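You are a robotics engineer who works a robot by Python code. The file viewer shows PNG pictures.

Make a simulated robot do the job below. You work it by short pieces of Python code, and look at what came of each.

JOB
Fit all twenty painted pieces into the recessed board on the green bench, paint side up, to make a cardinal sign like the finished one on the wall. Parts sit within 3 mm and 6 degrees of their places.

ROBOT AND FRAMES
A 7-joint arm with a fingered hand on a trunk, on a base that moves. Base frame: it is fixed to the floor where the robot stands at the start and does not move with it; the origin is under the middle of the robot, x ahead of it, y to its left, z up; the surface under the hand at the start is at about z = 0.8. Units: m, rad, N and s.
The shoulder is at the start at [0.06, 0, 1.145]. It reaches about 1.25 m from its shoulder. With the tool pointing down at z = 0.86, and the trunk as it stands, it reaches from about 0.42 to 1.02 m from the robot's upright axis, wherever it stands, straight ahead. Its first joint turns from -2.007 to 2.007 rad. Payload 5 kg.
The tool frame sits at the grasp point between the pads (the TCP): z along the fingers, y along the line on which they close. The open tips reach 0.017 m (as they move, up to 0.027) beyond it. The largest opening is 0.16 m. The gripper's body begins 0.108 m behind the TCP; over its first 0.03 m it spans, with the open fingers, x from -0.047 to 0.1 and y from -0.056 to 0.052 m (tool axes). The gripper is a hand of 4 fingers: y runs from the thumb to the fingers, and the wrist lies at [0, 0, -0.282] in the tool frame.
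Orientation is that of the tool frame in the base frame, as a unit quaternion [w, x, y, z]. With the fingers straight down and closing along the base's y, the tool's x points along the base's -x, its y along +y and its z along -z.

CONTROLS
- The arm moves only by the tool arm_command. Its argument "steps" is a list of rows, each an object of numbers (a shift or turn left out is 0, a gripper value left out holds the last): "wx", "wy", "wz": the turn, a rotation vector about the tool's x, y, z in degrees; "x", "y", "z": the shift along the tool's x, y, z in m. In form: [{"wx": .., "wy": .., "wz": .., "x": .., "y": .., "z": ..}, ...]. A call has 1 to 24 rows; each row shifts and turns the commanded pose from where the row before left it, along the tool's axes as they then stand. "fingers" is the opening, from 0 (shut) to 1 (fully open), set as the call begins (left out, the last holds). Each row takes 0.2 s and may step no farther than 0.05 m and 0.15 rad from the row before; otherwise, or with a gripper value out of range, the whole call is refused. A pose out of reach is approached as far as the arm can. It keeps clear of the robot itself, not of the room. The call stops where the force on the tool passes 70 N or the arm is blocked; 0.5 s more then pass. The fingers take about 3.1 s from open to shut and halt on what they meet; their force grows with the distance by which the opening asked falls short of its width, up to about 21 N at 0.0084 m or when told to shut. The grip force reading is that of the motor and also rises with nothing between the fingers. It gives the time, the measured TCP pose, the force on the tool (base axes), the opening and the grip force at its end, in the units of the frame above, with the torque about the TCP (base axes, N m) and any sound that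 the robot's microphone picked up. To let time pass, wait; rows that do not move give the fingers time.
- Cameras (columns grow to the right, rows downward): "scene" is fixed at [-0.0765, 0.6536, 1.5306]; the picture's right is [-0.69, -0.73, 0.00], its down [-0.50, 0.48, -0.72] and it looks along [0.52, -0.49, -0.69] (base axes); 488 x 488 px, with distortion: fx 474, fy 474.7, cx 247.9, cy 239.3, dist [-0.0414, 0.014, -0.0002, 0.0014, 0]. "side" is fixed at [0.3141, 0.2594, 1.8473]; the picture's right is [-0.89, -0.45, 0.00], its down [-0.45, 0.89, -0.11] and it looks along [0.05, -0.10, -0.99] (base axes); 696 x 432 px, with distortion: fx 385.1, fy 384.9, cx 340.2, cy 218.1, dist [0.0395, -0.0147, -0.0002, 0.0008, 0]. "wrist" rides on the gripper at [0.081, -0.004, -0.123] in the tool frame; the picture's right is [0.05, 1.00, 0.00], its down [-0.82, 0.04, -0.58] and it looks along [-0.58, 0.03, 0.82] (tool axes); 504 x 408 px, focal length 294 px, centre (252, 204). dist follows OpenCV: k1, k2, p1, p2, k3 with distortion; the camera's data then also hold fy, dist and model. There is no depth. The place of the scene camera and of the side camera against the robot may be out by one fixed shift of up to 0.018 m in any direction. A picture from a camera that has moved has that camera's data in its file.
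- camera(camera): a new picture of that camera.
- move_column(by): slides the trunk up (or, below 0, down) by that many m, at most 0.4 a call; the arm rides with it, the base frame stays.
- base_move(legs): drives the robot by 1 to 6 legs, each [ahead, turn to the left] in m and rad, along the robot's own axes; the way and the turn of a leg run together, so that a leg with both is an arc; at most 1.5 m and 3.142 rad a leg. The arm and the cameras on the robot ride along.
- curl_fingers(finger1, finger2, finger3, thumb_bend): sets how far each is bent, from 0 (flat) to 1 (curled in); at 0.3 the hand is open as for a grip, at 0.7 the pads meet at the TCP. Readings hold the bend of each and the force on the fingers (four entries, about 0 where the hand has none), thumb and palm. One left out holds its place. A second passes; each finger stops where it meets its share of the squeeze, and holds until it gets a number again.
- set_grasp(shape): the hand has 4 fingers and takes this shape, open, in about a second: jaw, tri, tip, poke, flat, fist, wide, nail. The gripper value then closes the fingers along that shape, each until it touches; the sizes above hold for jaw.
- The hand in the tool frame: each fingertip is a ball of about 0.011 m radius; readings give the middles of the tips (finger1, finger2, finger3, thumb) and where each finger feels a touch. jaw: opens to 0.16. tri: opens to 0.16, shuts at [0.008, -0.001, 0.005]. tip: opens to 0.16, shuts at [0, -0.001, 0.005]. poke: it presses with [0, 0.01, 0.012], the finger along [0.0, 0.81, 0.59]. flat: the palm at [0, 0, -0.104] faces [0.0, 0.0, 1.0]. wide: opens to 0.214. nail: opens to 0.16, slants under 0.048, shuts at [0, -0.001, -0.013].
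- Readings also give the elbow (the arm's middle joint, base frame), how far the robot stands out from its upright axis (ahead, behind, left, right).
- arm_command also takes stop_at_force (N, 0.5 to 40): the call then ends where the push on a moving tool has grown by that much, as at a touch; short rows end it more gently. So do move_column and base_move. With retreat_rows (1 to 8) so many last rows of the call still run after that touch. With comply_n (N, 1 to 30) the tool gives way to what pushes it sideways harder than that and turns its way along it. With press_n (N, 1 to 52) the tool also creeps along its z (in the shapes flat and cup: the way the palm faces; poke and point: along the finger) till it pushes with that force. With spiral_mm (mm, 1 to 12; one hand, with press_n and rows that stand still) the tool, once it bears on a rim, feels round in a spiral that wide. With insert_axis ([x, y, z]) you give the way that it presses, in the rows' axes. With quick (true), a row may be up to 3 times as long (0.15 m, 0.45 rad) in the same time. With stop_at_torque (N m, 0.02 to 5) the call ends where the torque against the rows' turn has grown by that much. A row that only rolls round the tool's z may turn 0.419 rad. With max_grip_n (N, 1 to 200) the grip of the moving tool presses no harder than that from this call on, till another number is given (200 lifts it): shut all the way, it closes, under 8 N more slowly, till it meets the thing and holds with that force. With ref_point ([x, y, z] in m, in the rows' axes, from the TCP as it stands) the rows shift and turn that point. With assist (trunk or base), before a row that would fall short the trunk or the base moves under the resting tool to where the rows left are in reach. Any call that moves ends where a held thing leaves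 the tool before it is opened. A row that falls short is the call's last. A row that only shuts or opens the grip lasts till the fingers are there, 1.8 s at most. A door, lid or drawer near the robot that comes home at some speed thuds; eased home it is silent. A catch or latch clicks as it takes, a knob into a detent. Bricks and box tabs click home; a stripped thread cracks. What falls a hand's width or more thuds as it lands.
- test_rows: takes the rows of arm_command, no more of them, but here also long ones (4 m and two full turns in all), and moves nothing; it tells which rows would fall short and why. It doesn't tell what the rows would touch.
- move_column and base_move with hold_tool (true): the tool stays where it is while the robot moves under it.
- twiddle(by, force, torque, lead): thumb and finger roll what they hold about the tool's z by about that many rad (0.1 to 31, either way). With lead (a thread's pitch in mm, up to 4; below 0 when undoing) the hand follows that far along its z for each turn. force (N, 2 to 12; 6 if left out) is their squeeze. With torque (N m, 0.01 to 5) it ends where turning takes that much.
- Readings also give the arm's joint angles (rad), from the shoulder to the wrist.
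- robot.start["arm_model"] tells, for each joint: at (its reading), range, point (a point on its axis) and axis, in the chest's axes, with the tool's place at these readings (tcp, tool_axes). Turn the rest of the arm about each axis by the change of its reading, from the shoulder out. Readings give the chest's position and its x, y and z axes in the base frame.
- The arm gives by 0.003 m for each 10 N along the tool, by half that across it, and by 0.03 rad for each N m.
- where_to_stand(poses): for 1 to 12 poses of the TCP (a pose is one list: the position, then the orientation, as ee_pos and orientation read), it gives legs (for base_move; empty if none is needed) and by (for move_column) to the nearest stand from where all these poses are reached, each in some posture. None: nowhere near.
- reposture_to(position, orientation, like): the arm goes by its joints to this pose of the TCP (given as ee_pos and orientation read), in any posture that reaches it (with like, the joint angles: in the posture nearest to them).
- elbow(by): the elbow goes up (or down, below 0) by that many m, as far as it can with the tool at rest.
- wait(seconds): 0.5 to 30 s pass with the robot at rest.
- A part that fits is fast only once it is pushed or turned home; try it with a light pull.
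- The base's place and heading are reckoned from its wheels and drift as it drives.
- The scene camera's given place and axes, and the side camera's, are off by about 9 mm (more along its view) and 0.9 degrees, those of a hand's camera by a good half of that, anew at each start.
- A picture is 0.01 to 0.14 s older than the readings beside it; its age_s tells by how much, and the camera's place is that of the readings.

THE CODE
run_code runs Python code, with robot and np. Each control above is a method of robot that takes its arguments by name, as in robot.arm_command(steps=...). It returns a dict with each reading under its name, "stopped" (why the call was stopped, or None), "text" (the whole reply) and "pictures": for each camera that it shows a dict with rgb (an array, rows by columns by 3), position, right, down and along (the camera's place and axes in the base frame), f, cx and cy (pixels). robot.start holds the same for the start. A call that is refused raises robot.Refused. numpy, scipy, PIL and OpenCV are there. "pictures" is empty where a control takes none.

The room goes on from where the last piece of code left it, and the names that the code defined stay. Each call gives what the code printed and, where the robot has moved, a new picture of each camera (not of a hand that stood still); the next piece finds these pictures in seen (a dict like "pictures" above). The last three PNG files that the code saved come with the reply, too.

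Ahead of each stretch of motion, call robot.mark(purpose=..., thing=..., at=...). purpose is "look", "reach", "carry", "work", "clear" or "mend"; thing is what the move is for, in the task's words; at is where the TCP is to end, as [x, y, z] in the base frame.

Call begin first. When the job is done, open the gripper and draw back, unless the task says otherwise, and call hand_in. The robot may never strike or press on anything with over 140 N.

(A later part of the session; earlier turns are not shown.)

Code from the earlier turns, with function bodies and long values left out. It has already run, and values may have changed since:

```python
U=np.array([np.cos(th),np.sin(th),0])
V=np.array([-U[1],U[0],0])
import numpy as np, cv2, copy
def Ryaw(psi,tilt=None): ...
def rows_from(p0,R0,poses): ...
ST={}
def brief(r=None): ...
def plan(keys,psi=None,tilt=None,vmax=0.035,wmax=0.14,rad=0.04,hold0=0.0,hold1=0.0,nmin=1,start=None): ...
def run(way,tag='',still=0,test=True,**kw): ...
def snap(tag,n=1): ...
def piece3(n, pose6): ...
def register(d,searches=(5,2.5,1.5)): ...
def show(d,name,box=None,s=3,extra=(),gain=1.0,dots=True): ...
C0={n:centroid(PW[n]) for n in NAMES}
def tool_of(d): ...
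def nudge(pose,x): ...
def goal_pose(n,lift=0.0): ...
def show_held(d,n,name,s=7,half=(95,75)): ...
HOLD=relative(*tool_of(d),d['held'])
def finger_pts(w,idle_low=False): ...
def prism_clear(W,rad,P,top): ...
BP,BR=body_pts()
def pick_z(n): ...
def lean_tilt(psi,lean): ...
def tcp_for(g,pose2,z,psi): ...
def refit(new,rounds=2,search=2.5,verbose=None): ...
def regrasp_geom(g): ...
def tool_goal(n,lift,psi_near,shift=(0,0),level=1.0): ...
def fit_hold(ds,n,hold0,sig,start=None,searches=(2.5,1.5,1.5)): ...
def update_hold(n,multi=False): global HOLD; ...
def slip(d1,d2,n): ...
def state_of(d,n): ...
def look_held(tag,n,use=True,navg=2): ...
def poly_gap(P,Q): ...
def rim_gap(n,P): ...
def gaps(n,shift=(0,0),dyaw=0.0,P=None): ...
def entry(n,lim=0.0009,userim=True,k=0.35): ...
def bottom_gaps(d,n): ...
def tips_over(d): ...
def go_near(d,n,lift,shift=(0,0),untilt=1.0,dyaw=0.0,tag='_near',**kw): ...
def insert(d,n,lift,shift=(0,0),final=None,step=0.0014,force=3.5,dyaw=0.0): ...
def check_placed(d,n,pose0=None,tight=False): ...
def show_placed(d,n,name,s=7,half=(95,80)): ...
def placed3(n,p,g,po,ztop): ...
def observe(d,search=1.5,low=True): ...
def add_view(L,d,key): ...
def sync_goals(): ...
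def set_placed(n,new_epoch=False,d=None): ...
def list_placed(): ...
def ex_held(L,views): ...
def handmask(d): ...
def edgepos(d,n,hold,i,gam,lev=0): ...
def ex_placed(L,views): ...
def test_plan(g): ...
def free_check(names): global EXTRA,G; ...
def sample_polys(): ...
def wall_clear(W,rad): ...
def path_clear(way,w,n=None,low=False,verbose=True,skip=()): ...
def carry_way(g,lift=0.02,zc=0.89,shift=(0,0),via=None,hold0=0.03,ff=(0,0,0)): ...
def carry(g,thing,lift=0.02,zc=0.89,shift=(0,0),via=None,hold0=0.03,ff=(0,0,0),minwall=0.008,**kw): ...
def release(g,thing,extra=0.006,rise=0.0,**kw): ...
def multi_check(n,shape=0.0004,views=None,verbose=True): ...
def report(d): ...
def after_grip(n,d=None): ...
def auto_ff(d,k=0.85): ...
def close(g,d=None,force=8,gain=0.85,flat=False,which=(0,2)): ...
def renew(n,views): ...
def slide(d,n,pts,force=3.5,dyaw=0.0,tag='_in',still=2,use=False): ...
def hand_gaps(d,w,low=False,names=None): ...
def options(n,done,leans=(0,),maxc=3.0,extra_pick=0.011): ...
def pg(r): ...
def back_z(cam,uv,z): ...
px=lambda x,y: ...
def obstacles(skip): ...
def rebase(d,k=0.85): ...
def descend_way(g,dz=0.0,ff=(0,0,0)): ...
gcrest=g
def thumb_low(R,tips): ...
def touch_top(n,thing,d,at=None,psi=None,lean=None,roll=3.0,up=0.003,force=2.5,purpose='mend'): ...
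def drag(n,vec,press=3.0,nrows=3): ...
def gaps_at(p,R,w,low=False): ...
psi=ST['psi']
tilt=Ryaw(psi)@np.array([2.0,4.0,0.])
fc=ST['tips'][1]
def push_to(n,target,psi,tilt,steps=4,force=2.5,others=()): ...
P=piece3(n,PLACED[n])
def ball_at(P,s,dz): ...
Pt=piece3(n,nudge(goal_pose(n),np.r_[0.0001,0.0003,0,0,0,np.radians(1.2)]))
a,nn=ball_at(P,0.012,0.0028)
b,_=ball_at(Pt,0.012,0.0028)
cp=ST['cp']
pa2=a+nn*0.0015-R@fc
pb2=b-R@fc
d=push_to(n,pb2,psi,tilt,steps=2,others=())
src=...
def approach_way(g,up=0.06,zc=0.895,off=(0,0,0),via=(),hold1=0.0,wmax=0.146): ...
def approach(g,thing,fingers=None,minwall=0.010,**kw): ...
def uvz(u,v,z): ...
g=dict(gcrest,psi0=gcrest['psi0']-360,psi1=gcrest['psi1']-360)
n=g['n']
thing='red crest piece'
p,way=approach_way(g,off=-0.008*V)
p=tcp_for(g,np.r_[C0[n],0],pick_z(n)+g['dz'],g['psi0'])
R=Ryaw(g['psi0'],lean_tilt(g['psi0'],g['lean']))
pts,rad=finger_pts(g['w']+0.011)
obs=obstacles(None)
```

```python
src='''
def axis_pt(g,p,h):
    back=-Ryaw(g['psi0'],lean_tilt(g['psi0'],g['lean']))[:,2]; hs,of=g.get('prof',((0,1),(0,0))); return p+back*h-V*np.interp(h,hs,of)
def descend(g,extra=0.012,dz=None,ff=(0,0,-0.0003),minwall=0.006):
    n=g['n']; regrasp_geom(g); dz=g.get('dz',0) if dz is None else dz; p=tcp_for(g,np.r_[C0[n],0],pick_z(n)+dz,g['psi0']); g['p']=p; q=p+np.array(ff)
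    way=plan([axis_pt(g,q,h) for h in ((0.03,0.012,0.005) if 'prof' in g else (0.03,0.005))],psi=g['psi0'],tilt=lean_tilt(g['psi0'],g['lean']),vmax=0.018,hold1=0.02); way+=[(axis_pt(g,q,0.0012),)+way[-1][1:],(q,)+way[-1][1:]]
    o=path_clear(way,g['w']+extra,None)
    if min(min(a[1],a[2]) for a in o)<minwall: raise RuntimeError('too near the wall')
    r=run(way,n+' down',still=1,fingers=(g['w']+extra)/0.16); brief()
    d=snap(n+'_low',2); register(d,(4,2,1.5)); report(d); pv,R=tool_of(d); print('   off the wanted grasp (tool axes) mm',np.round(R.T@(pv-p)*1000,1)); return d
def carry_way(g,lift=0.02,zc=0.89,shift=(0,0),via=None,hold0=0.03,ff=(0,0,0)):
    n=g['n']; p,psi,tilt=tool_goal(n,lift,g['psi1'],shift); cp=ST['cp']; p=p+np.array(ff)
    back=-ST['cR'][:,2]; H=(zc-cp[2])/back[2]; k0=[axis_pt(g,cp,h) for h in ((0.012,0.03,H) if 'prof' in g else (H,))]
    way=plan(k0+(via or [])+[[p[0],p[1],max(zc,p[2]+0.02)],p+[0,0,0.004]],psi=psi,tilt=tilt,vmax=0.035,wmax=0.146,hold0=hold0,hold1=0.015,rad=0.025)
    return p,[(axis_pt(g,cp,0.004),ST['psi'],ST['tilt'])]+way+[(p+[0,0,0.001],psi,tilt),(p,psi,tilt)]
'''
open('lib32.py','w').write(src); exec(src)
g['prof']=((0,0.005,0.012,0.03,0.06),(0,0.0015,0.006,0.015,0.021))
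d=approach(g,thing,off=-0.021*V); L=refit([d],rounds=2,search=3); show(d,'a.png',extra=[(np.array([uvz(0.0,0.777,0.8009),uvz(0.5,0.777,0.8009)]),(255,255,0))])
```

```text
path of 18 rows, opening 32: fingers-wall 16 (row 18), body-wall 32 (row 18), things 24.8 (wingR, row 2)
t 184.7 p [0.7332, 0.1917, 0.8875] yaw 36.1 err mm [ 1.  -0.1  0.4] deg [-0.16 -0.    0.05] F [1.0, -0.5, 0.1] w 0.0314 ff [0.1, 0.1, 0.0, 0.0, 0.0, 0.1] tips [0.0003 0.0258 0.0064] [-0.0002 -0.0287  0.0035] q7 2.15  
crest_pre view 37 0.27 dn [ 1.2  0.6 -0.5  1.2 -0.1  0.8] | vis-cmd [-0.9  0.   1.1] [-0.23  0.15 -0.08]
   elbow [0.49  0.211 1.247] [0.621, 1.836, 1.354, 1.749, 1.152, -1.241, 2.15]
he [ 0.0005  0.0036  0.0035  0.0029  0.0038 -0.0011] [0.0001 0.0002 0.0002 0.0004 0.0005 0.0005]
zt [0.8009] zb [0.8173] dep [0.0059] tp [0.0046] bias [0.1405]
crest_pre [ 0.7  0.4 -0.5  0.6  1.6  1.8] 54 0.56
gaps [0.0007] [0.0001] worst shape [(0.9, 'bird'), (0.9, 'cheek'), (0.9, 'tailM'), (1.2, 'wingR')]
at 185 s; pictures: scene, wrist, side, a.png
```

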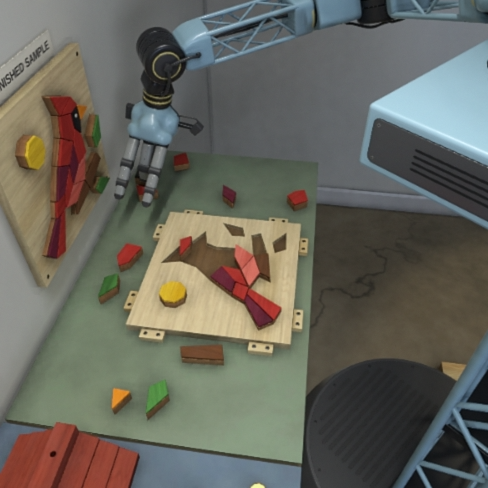

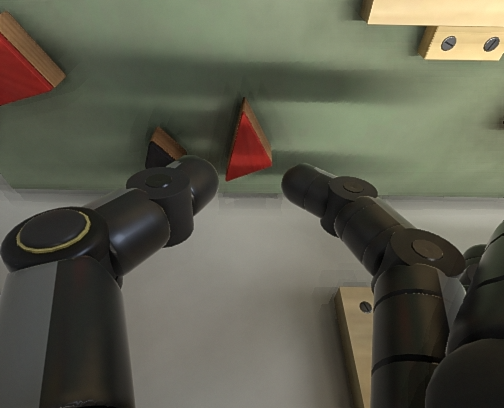

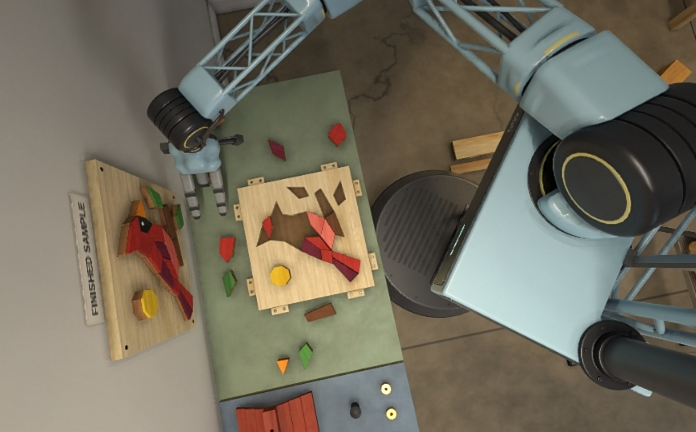

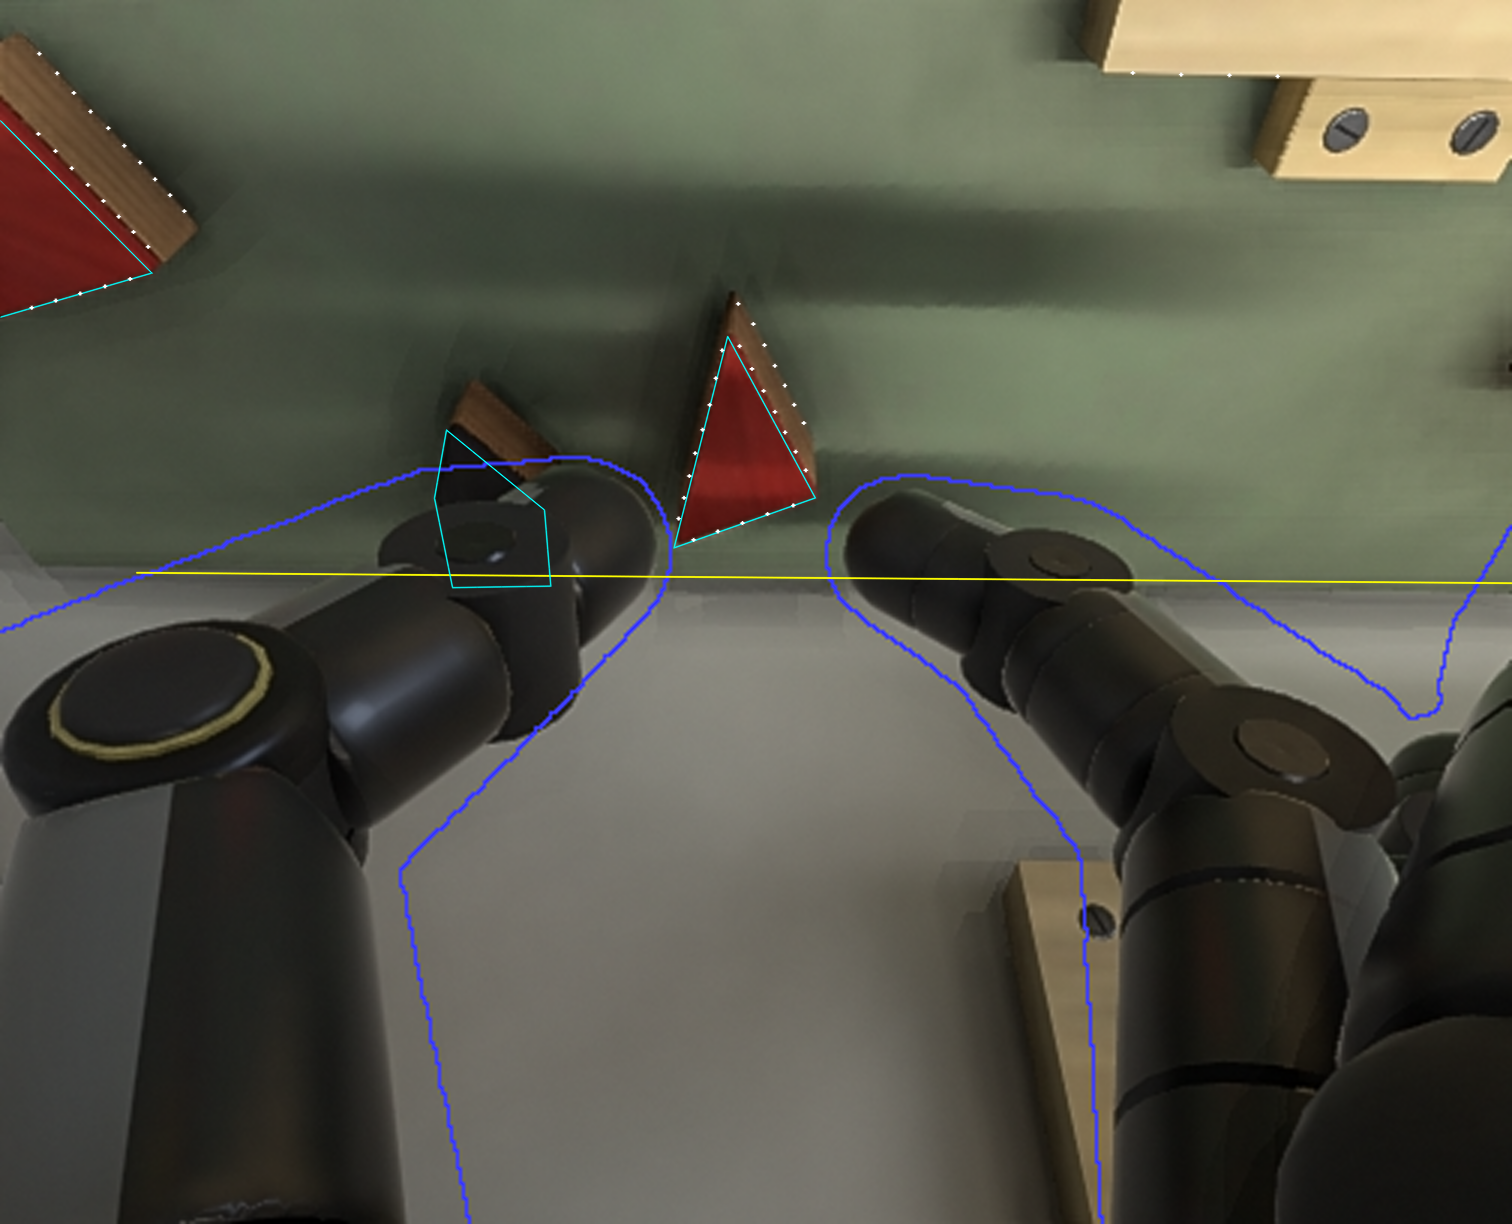

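```python
rebase(d,0.75); d=descend(g,extra=0.011); L=refit([d],rounds=1); show(d,'a.png',(100,60,420,300),4,gain=1.5)
```

```text
pinch: w 30.7 angle 13 com 8.2
   path of 7 rows, opening 42: fingers-wall 10 (row 7), body-wall 8 (row 7), things 4.1 (crest, row 7)
t 186.5 p [0.7588, 0.2127, 0.828] yaw 36.2 err mm [ 0.3  0.4 -0.1] deg [-0.14 -0.13  0.19] F [-0.5, -0.4, 0.2] w 0.0409 ff [0.0, 0.0, 0.0, 0.0, 0.0, 0.0] tips [0.0002 0.0306 0.0056] [-0.0004 -0.0335  0.0041] q7 2.128  
crest_low view 29 0.54 dn [ 0.  -0.2 -0.5  0.6  2.3 -0.8] | vis-cmd [-0.3  0.4  0.3] [-0.15  0.01  0.23]
   off the wanted grasp (tool axes) mm [ 0.   0.5 -0. ]
he [ 0.0005  0.0036  0.0034  0.0029  0.0039 -0.0011] [0.0001 0.0002 0.0002 0.0004 0.0005 0.0005]
zt [0.8009] zb [0.8173] dep [0.0059] tp [0.0046] bias [0.1404]
crest_low [-0.1 -0.1 -0.6  0.9  2.8 -0.3] 39 0.47
gaps [0.0007] [0.0001] worst shape [(0.9, 'bird'), (0.9, 'cheek'), (0.9, 'tailM'), (1.1, 'wingR')]
at 187 s; pictures: scene, wrist, side, a.png
```

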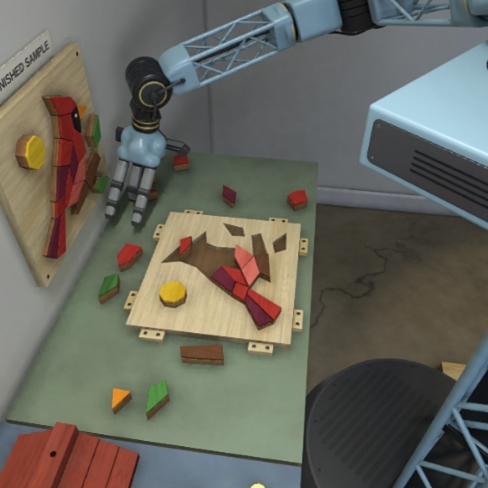

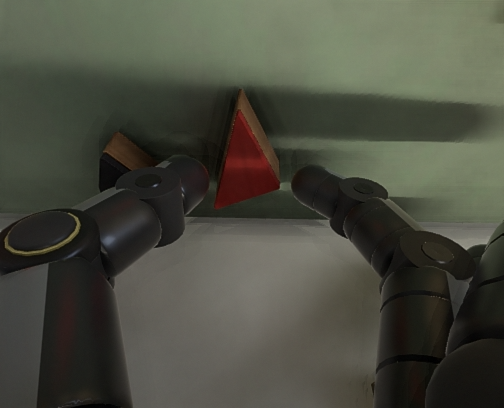

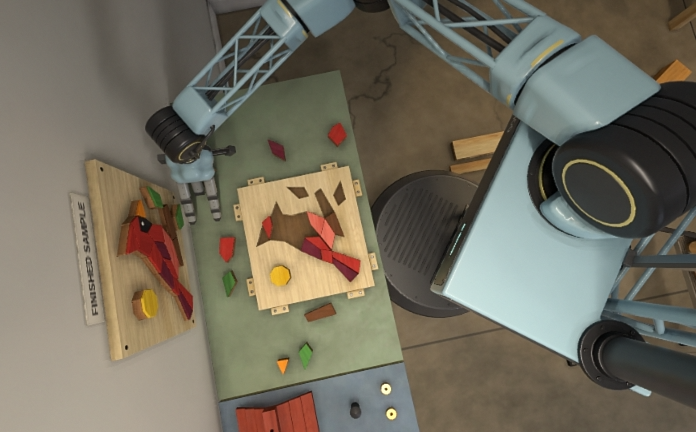

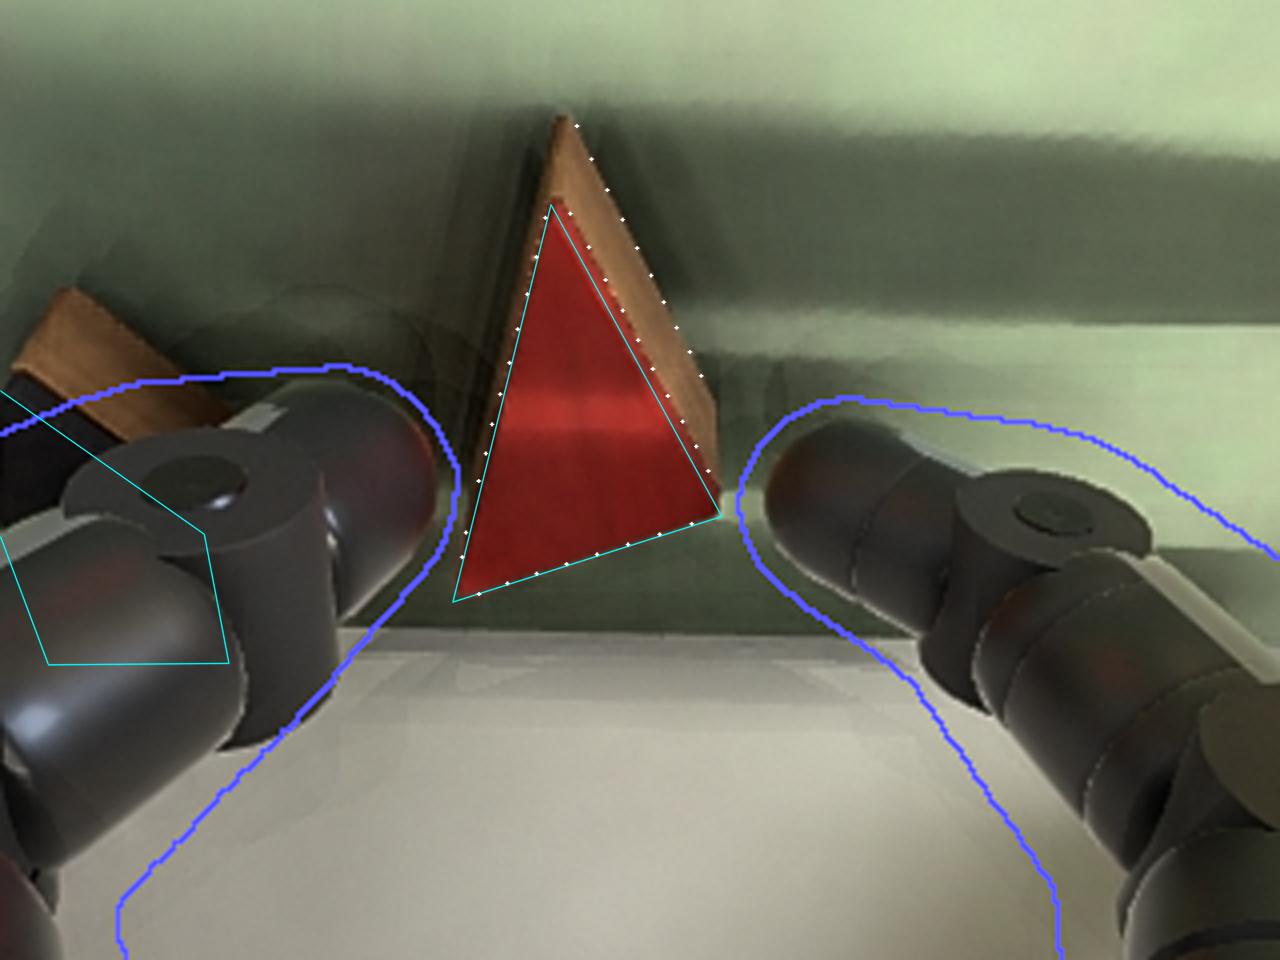

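```python
d=close(g,flat=True); show_held(d,n,'a.png',s=6,half=(110,90)); sh=entry(n,lim=0.0012)
```

```text
pinch: w 30.7 angle 13 com 8.2
   correction (tool axes) [-0.1 -0.5  0.1]
t 188.0 p [0.7588, 0.2126, 0.828] yaw 36.2 err mm [ 0.3  0.3 -0.1] deg [-0.14 -0.13  0.19] F [-0.2, -0.3, 0.2] w 0.0278 ff [0.0, 7.0, 0.0, 0.1, 6.9, 0.0] tips [0.     0.0245 0.0062] [-0.0005 -0.0261  0.0039] q7 2.128  
    touch [None, [-0.0016, 0.0143, 0.006], None, [-0.002, -0.0164, 0.0036]]
   bend [0.12, 0.64, 0.12, 0.63]
t 189.0 p [0.7588, 0.2126, 0.828] yaw 36.2 err mm [ 0.3  0.3 -0.1] deg [-0.14 -0.13  0.19] F [-0.7, -0.1, 0.6] w 0.1338 ff [0.1, 7.0, 0.0, 0.0, 6.9, 0.0] tips [0.     0.0245 0.0062] [-0.0005 -0.0261  0.0039] q7 2.128  
    touch [None, [-0.0016, 0.0146, 0.0063], None, [-0.0017, -0.0157, 0.0041]]
   bend [0.07, 0.64, 0.07, 0.63]
crest_grip view 0 None dn [0. 0. 0. 0. 0. 0.] | vis-cmd [0.3 0.4 0.1] [-0.16 -0.06  0.1 ]
   few landmarks: reading minus carried-over [ 0.7  0.  -0.3]
   hold: n [34] med [0.28] shift [-0.5 -0.1 -0.3] turn [ 0.2 -0.4 -0.1] sig [0.2 0.1 0.4] [0.4 0.5 0.1]
   entry shift [0. 0.] {'rim': 0.69, 'forehead': 1.15} at goal {'rim': 0.69, 'forehead': 1.15}
at 189 s; pictures: scene, wrist, side, a.png
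```

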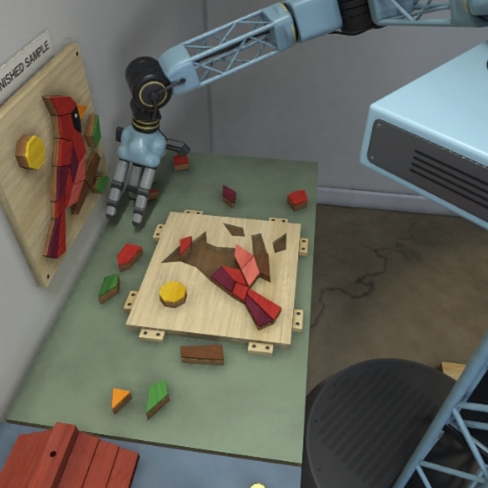

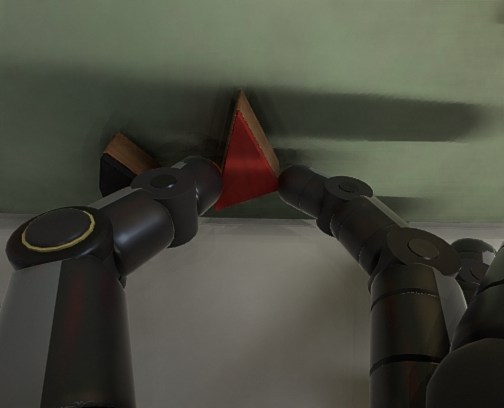

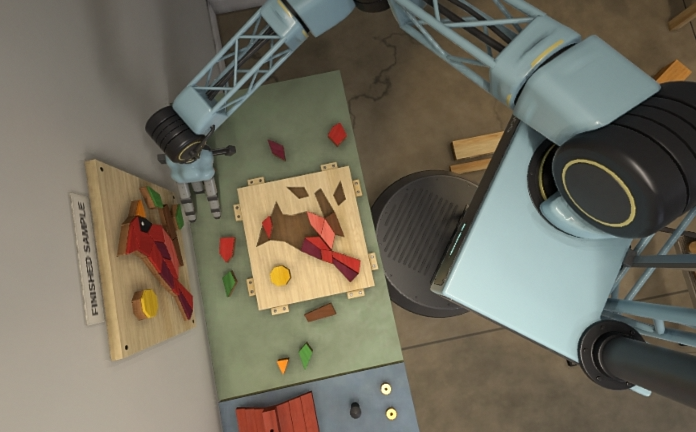

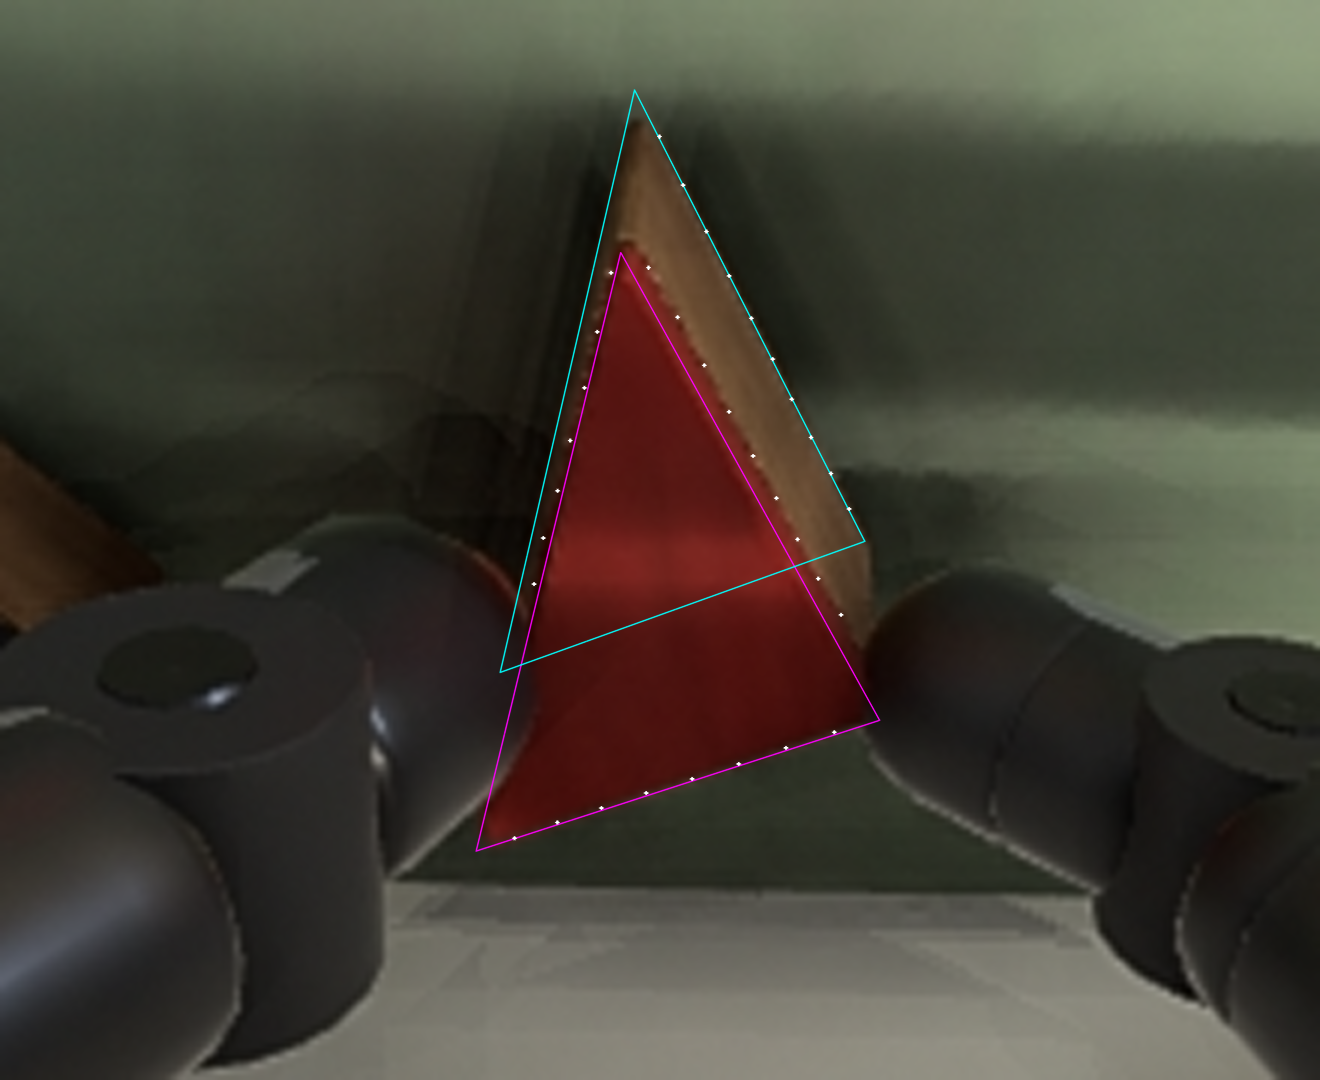

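```python
import inspect, glob, os, re
files=sorted(glob.glob('/workdir/runs/start0/lib*.py'), key=lambda s:int(re.findall(r'lib(\d+)',s)[0]))
src={}
import ast
for f in files:
    t=open(f).read()
    try:
        tree=ast.parse(t)
    except Exception as e:
        print(f,e); continue
    for node in tree.body:
        if isinstance(node,ast.FunctionDef):
            src[node.name]=(os.path.basename(f),ast.get_source_segment(t,node))
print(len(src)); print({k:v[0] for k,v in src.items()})
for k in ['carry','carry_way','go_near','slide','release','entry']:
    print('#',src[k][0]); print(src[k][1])
print({k:(v if not hasattr(v,'shape') or np.size(v)<10 else '...') for k,v in g.items()})
```

```text
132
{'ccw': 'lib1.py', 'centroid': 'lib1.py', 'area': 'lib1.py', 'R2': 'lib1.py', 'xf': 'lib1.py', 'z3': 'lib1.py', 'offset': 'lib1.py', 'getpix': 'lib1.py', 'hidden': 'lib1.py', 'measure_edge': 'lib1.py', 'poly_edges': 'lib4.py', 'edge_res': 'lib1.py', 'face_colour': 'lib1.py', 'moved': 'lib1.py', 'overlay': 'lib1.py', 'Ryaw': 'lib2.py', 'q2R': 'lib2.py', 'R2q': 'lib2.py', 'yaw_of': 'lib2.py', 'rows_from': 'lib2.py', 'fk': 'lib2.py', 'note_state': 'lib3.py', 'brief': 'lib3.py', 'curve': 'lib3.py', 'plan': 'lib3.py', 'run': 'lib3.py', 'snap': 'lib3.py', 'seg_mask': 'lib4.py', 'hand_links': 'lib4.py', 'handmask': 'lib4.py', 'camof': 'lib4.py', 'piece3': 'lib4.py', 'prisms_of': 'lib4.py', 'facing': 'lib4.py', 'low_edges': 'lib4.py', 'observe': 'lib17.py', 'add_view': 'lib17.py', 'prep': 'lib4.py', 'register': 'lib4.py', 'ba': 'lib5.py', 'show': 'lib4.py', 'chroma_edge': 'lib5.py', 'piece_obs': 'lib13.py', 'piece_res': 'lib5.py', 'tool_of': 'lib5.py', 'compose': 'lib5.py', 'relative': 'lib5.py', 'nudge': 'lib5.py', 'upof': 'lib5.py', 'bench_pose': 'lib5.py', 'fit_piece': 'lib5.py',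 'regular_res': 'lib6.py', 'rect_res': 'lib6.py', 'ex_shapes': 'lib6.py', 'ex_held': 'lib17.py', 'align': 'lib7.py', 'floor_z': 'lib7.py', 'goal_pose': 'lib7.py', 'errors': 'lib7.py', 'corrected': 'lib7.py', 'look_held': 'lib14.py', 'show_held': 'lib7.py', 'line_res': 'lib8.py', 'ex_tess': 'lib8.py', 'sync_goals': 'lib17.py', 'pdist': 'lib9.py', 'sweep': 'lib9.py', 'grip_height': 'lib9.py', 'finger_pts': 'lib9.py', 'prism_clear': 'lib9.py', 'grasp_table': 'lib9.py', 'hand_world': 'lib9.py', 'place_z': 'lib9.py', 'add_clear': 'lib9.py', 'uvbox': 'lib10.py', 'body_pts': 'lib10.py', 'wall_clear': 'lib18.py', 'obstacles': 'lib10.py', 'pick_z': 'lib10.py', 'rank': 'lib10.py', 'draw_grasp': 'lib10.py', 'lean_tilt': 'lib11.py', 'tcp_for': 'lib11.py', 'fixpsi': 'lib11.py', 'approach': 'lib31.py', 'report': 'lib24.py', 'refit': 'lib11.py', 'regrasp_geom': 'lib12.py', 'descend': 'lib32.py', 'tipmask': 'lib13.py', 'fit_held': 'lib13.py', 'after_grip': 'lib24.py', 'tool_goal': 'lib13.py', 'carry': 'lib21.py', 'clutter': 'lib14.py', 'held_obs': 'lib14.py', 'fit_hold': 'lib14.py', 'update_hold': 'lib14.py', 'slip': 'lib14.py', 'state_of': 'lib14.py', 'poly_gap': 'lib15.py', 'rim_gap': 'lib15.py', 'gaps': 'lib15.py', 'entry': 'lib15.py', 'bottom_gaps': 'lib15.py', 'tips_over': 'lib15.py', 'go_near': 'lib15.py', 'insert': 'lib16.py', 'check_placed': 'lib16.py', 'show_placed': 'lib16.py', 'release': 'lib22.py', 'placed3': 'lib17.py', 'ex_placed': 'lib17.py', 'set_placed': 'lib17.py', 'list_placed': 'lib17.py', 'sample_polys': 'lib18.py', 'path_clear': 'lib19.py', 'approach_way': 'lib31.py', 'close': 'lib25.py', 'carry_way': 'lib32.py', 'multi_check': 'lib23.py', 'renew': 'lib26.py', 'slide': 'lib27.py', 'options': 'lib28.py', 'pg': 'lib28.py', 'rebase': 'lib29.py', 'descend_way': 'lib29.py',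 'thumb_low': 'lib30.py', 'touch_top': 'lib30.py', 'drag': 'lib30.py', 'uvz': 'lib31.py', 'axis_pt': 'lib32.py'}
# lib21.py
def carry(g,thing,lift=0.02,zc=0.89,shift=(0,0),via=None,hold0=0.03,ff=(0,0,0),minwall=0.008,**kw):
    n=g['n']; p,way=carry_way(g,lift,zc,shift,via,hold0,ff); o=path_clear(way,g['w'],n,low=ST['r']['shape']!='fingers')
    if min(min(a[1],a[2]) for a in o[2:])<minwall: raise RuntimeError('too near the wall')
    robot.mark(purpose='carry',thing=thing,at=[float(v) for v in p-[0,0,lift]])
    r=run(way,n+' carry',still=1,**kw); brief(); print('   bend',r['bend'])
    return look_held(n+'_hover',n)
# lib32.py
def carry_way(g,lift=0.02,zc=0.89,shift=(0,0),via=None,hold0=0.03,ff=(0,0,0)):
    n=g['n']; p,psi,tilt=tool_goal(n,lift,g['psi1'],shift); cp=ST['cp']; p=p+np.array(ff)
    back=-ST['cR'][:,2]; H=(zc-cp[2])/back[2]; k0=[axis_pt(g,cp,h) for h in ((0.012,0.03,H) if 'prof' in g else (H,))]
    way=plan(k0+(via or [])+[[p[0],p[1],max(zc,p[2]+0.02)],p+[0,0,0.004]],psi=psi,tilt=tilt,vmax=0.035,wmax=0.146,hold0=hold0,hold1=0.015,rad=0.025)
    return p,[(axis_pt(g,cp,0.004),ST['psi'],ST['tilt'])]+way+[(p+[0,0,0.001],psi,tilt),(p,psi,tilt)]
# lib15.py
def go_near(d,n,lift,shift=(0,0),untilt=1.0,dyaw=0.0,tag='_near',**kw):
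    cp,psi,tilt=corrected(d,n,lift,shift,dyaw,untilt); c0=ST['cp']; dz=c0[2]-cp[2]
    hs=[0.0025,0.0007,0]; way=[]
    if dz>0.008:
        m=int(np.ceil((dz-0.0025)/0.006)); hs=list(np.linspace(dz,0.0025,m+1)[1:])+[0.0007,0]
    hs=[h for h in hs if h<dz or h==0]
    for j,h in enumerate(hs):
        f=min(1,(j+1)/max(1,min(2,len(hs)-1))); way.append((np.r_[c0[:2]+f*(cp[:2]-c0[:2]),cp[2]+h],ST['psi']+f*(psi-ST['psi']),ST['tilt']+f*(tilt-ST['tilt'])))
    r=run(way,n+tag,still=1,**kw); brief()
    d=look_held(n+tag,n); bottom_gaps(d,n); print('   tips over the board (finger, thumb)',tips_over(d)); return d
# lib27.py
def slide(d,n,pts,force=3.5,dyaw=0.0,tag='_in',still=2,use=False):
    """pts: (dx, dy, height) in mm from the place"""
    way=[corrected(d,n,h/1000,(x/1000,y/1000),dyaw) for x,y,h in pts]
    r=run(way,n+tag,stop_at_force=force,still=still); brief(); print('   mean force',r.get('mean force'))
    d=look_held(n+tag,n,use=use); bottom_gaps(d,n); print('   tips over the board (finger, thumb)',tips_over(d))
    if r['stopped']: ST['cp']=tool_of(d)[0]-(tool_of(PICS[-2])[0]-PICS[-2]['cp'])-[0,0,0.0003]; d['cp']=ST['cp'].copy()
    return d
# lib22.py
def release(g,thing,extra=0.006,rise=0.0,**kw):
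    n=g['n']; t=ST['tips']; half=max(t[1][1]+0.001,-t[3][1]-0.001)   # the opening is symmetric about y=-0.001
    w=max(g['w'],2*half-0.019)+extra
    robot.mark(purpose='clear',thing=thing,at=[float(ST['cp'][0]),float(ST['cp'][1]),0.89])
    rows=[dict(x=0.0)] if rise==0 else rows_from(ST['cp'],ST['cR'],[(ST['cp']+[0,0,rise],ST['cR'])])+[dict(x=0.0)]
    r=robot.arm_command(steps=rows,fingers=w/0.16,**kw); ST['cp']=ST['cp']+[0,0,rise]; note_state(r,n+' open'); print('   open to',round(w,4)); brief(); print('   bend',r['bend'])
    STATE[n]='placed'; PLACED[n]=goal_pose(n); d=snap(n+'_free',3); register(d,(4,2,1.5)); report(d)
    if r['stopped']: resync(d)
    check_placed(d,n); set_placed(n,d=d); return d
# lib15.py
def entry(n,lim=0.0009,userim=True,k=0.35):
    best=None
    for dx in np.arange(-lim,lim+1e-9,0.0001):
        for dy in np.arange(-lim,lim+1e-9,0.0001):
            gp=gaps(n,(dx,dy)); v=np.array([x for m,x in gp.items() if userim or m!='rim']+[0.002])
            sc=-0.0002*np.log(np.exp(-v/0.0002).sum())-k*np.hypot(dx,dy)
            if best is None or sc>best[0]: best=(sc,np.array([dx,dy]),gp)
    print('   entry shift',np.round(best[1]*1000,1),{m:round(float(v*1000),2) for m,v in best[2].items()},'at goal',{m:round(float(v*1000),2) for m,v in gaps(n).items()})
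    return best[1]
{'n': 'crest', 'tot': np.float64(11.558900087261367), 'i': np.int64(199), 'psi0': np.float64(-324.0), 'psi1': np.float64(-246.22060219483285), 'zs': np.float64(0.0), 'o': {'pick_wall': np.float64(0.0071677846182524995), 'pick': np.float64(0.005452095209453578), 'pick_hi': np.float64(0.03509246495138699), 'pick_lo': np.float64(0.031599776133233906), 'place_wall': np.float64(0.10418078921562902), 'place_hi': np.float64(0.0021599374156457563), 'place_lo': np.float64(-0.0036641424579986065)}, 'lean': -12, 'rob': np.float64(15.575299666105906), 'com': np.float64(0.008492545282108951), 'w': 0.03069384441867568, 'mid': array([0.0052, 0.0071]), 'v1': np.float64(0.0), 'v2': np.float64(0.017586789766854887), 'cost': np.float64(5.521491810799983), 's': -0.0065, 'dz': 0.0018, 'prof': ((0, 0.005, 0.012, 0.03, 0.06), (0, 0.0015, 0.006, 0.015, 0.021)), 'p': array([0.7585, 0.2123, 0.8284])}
at 189 s; pictures: none, as the robot has not moved
```

```python
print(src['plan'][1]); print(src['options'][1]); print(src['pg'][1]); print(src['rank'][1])
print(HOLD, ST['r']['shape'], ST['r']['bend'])
sh=entry(n)
p_,way=carry_way(g,0.029,0.89,sh,None,0.07)
o=path_clear(way,g['w'],n,low=False)
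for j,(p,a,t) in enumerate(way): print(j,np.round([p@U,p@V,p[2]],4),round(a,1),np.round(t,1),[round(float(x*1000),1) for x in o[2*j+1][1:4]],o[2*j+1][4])
```

```text
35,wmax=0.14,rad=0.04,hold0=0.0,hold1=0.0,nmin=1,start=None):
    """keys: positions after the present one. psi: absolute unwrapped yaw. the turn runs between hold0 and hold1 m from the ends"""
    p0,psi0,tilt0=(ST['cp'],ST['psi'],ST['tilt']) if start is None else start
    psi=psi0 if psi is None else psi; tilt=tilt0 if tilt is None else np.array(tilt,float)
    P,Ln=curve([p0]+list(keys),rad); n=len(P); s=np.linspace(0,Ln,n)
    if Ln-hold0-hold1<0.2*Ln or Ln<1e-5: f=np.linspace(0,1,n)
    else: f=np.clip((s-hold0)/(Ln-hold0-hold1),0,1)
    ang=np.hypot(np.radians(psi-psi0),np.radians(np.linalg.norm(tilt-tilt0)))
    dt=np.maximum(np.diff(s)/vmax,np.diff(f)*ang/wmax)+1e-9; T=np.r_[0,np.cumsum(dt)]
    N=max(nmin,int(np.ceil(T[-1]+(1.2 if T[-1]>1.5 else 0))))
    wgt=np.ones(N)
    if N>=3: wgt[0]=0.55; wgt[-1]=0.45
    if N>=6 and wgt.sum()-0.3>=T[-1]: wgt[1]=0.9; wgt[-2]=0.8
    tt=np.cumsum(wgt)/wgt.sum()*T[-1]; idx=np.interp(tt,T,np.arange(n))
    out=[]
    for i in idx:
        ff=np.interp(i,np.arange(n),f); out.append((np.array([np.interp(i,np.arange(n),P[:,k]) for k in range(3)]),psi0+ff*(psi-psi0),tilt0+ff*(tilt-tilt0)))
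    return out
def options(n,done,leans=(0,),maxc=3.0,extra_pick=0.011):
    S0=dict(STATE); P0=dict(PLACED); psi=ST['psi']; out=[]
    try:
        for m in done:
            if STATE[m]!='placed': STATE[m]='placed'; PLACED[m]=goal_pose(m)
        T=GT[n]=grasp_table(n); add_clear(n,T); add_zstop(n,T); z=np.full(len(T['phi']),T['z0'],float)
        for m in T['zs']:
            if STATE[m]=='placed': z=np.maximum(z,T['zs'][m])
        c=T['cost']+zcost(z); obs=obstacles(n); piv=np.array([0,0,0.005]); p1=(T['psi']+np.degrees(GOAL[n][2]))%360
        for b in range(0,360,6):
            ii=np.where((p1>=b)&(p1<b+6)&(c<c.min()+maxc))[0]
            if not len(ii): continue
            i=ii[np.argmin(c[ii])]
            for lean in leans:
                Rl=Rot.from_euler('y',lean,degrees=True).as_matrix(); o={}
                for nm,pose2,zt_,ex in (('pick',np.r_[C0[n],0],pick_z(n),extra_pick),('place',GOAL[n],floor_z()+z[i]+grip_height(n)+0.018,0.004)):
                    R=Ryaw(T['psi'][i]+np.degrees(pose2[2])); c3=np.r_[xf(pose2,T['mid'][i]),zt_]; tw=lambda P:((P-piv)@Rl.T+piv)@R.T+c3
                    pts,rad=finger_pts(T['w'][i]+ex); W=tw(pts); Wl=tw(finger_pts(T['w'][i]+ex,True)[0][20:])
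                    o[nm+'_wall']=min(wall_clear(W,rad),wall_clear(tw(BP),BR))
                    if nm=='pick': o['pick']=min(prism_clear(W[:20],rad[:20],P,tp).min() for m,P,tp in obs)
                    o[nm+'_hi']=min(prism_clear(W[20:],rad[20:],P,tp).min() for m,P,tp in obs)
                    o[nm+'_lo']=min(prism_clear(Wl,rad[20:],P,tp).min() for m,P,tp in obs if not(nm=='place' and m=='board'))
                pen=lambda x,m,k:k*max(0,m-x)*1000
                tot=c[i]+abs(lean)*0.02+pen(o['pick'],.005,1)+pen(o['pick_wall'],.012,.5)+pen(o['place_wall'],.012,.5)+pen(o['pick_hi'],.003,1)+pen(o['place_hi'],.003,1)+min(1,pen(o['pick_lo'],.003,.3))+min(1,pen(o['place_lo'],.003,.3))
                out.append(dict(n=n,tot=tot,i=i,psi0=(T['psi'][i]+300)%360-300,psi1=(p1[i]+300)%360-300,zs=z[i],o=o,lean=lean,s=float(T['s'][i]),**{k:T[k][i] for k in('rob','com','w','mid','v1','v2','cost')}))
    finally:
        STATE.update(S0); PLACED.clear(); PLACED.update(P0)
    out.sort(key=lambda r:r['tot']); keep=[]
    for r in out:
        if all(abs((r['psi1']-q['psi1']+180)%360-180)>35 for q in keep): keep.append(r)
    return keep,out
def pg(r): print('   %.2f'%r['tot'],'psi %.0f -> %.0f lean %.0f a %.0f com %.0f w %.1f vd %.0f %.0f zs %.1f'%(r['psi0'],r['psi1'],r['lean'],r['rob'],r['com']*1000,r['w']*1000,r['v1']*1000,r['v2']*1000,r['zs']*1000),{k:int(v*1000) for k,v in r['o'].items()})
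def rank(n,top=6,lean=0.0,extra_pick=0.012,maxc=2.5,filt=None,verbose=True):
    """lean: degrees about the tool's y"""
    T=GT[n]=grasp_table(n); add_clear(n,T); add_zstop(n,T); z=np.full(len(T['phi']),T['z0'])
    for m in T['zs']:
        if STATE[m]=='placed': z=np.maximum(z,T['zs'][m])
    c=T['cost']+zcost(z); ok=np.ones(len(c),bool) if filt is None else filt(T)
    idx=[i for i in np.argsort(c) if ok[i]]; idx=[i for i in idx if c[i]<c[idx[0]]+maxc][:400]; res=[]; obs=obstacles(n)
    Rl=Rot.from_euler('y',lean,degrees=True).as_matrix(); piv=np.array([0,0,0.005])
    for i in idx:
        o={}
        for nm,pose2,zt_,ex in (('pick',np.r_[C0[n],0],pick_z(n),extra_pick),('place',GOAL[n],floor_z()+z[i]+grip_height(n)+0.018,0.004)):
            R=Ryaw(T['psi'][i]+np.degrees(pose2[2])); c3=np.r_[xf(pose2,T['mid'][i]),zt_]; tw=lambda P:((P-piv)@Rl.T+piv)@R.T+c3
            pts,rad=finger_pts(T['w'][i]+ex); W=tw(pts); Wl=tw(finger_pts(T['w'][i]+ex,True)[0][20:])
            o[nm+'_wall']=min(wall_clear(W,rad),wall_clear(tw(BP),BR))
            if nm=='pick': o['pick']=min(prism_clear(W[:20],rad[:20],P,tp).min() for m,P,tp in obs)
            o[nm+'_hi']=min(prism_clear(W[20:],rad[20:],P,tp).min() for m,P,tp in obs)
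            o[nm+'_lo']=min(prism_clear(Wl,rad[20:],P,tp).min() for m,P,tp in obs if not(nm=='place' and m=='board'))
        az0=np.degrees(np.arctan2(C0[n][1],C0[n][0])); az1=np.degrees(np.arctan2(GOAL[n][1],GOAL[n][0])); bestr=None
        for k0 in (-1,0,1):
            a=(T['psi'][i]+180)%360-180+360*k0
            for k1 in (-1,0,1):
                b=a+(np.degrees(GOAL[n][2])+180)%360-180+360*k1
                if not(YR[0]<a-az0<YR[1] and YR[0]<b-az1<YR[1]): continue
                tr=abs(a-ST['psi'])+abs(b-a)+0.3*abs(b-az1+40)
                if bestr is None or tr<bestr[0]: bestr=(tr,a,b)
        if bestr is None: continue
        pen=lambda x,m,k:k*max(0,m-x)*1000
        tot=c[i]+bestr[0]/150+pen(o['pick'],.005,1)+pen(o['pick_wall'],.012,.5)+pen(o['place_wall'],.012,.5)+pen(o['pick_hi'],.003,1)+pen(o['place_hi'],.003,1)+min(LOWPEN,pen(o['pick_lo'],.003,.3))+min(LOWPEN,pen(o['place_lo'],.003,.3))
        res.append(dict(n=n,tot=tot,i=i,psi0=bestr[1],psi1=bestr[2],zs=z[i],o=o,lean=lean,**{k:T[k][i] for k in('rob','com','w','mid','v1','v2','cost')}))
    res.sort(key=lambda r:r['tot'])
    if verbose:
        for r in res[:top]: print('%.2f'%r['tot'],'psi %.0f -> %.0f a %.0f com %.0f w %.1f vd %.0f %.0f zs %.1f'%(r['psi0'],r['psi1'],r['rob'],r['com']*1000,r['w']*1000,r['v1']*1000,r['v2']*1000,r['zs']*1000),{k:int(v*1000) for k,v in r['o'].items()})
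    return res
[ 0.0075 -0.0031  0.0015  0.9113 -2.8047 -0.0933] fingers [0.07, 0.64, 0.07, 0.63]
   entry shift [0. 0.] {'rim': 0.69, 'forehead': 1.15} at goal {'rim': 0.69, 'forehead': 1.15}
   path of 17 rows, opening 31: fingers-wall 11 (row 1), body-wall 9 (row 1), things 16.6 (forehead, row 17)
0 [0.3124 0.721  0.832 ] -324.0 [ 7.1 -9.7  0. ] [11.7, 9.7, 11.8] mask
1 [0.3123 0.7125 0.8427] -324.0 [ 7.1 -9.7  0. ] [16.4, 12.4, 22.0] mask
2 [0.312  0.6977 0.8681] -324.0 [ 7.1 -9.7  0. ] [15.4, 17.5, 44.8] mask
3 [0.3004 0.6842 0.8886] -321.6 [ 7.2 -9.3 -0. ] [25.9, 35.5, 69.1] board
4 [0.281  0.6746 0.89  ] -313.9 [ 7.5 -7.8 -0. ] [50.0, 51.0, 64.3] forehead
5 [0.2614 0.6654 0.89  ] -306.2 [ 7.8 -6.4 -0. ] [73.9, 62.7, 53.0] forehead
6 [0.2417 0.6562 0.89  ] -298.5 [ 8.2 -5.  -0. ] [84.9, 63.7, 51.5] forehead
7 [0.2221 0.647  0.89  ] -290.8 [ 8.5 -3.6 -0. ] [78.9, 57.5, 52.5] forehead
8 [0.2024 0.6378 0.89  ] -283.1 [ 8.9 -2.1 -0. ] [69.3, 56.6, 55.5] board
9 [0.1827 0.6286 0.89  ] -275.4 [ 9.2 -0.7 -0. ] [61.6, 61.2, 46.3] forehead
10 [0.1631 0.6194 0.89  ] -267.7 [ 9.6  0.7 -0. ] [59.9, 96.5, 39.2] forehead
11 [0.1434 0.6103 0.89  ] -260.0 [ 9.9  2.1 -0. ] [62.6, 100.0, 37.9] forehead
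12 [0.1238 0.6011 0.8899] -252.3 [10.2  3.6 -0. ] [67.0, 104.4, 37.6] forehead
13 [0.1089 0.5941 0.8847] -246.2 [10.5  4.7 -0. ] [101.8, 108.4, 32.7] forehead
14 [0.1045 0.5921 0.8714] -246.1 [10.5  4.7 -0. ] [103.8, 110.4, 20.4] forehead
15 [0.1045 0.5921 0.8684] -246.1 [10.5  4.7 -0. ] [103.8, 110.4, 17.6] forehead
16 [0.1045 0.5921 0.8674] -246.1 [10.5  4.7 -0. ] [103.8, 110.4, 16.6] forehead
at 189 s; pictures: none, as the robot has not moved
```

```python
d=carry(g,thing,lift=0.029,shift=sh,hold0=0.07,minwall=0.007); L=refit([d],rounds=1); update_hold(n); state_of(d,n); bottom_gaps(d,n); show_held(d,n,'a.png',s=6,half=(110,90))
```

```text
path of 17 rows, opening 31: fingers-wall 11 (row 1), body-wall 9 (row 1), things 16.6 (forehead, row 17)
t 192.7 p [0.5263, 0.2914, 0.867] yaw 113.9 err mm [ 0.4  0.  -0.4] deg [-0.01  0.08  0.02] F [-0.2, 1.3, 0.8] w 0.1345 ff [0.0, 6.9, 0.0, 0.1, 6.9, 0.0] tips [0.     0.0245 0.0062] [-0.0005 -0.0261  0.0039] q7 1.126  
    touch [None, [-0.0012, 0.0151, 0.0055], None, [-0.0018, -0.0158, 0.0041]]
   bend [0.07, 0.64, 0.06, 0.63]
crest_hover view 140 0.74 dn [-0.7 -0.6 -0.6 -1.9  2.9  1.4] | vis-cmd [ 0.  -0.3 -0.7] [-0.05  0.07  0.04]
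   last picture alone: n [29] med [0.25] shift [-0.17 -0.12  0.01] turn [0.  0.2 0.1]
   hold: n [34, 29] med [0.57, 0.37] shift [-0.5 -0.1 -0.3] turn [ 0.2 -0.4 -0.1] sig [0.2 0.  0.4] [0.3 0.4 0.1]
   OFF mm [ 0.   -0.29] yaw -0.01 tilt [-0.1  0.1] height 28.3 | view sig [0.09 0.08 0.05]
he [ 0.0004  0.0036  0.0034  0.0028  0.004  -0.0011] [0.0001 0.0002 0.0002 0.0004 0.0005 0.0005]
zt [0.8009] zb [0.8173] dep [0.0059] tp [0.0046] bias [0.134]
crest_hover [-0.6 -0.7 -0.5 -2.1  2.5  1.3] 157 0.56
gaps [0.0007] [0.0001] worst shape [(0.9, 'cheek'), (0.9, 'tailM'), (0.9, 'wingM'), (1.2, 'wingR')]
   hold: n [34, 29] med [0.56, 0.37] shift [-0.5 -0.2 -0.4] turn [ 0.2 -0.4 -0.1] sig [0.2 0.  0.4] [0.3 0.4 0.1]
   OFF mm [-0.01 -0.27] yaw -0.01 tilt [-0.1  0.1] height 28.2 | view sig [0.09 0.08 0.05]
   gaps of the bottom {'rim': 0.76, 'forehead': 0.89}
at 193 s; pictures: scene, wrist, side, a.png
```

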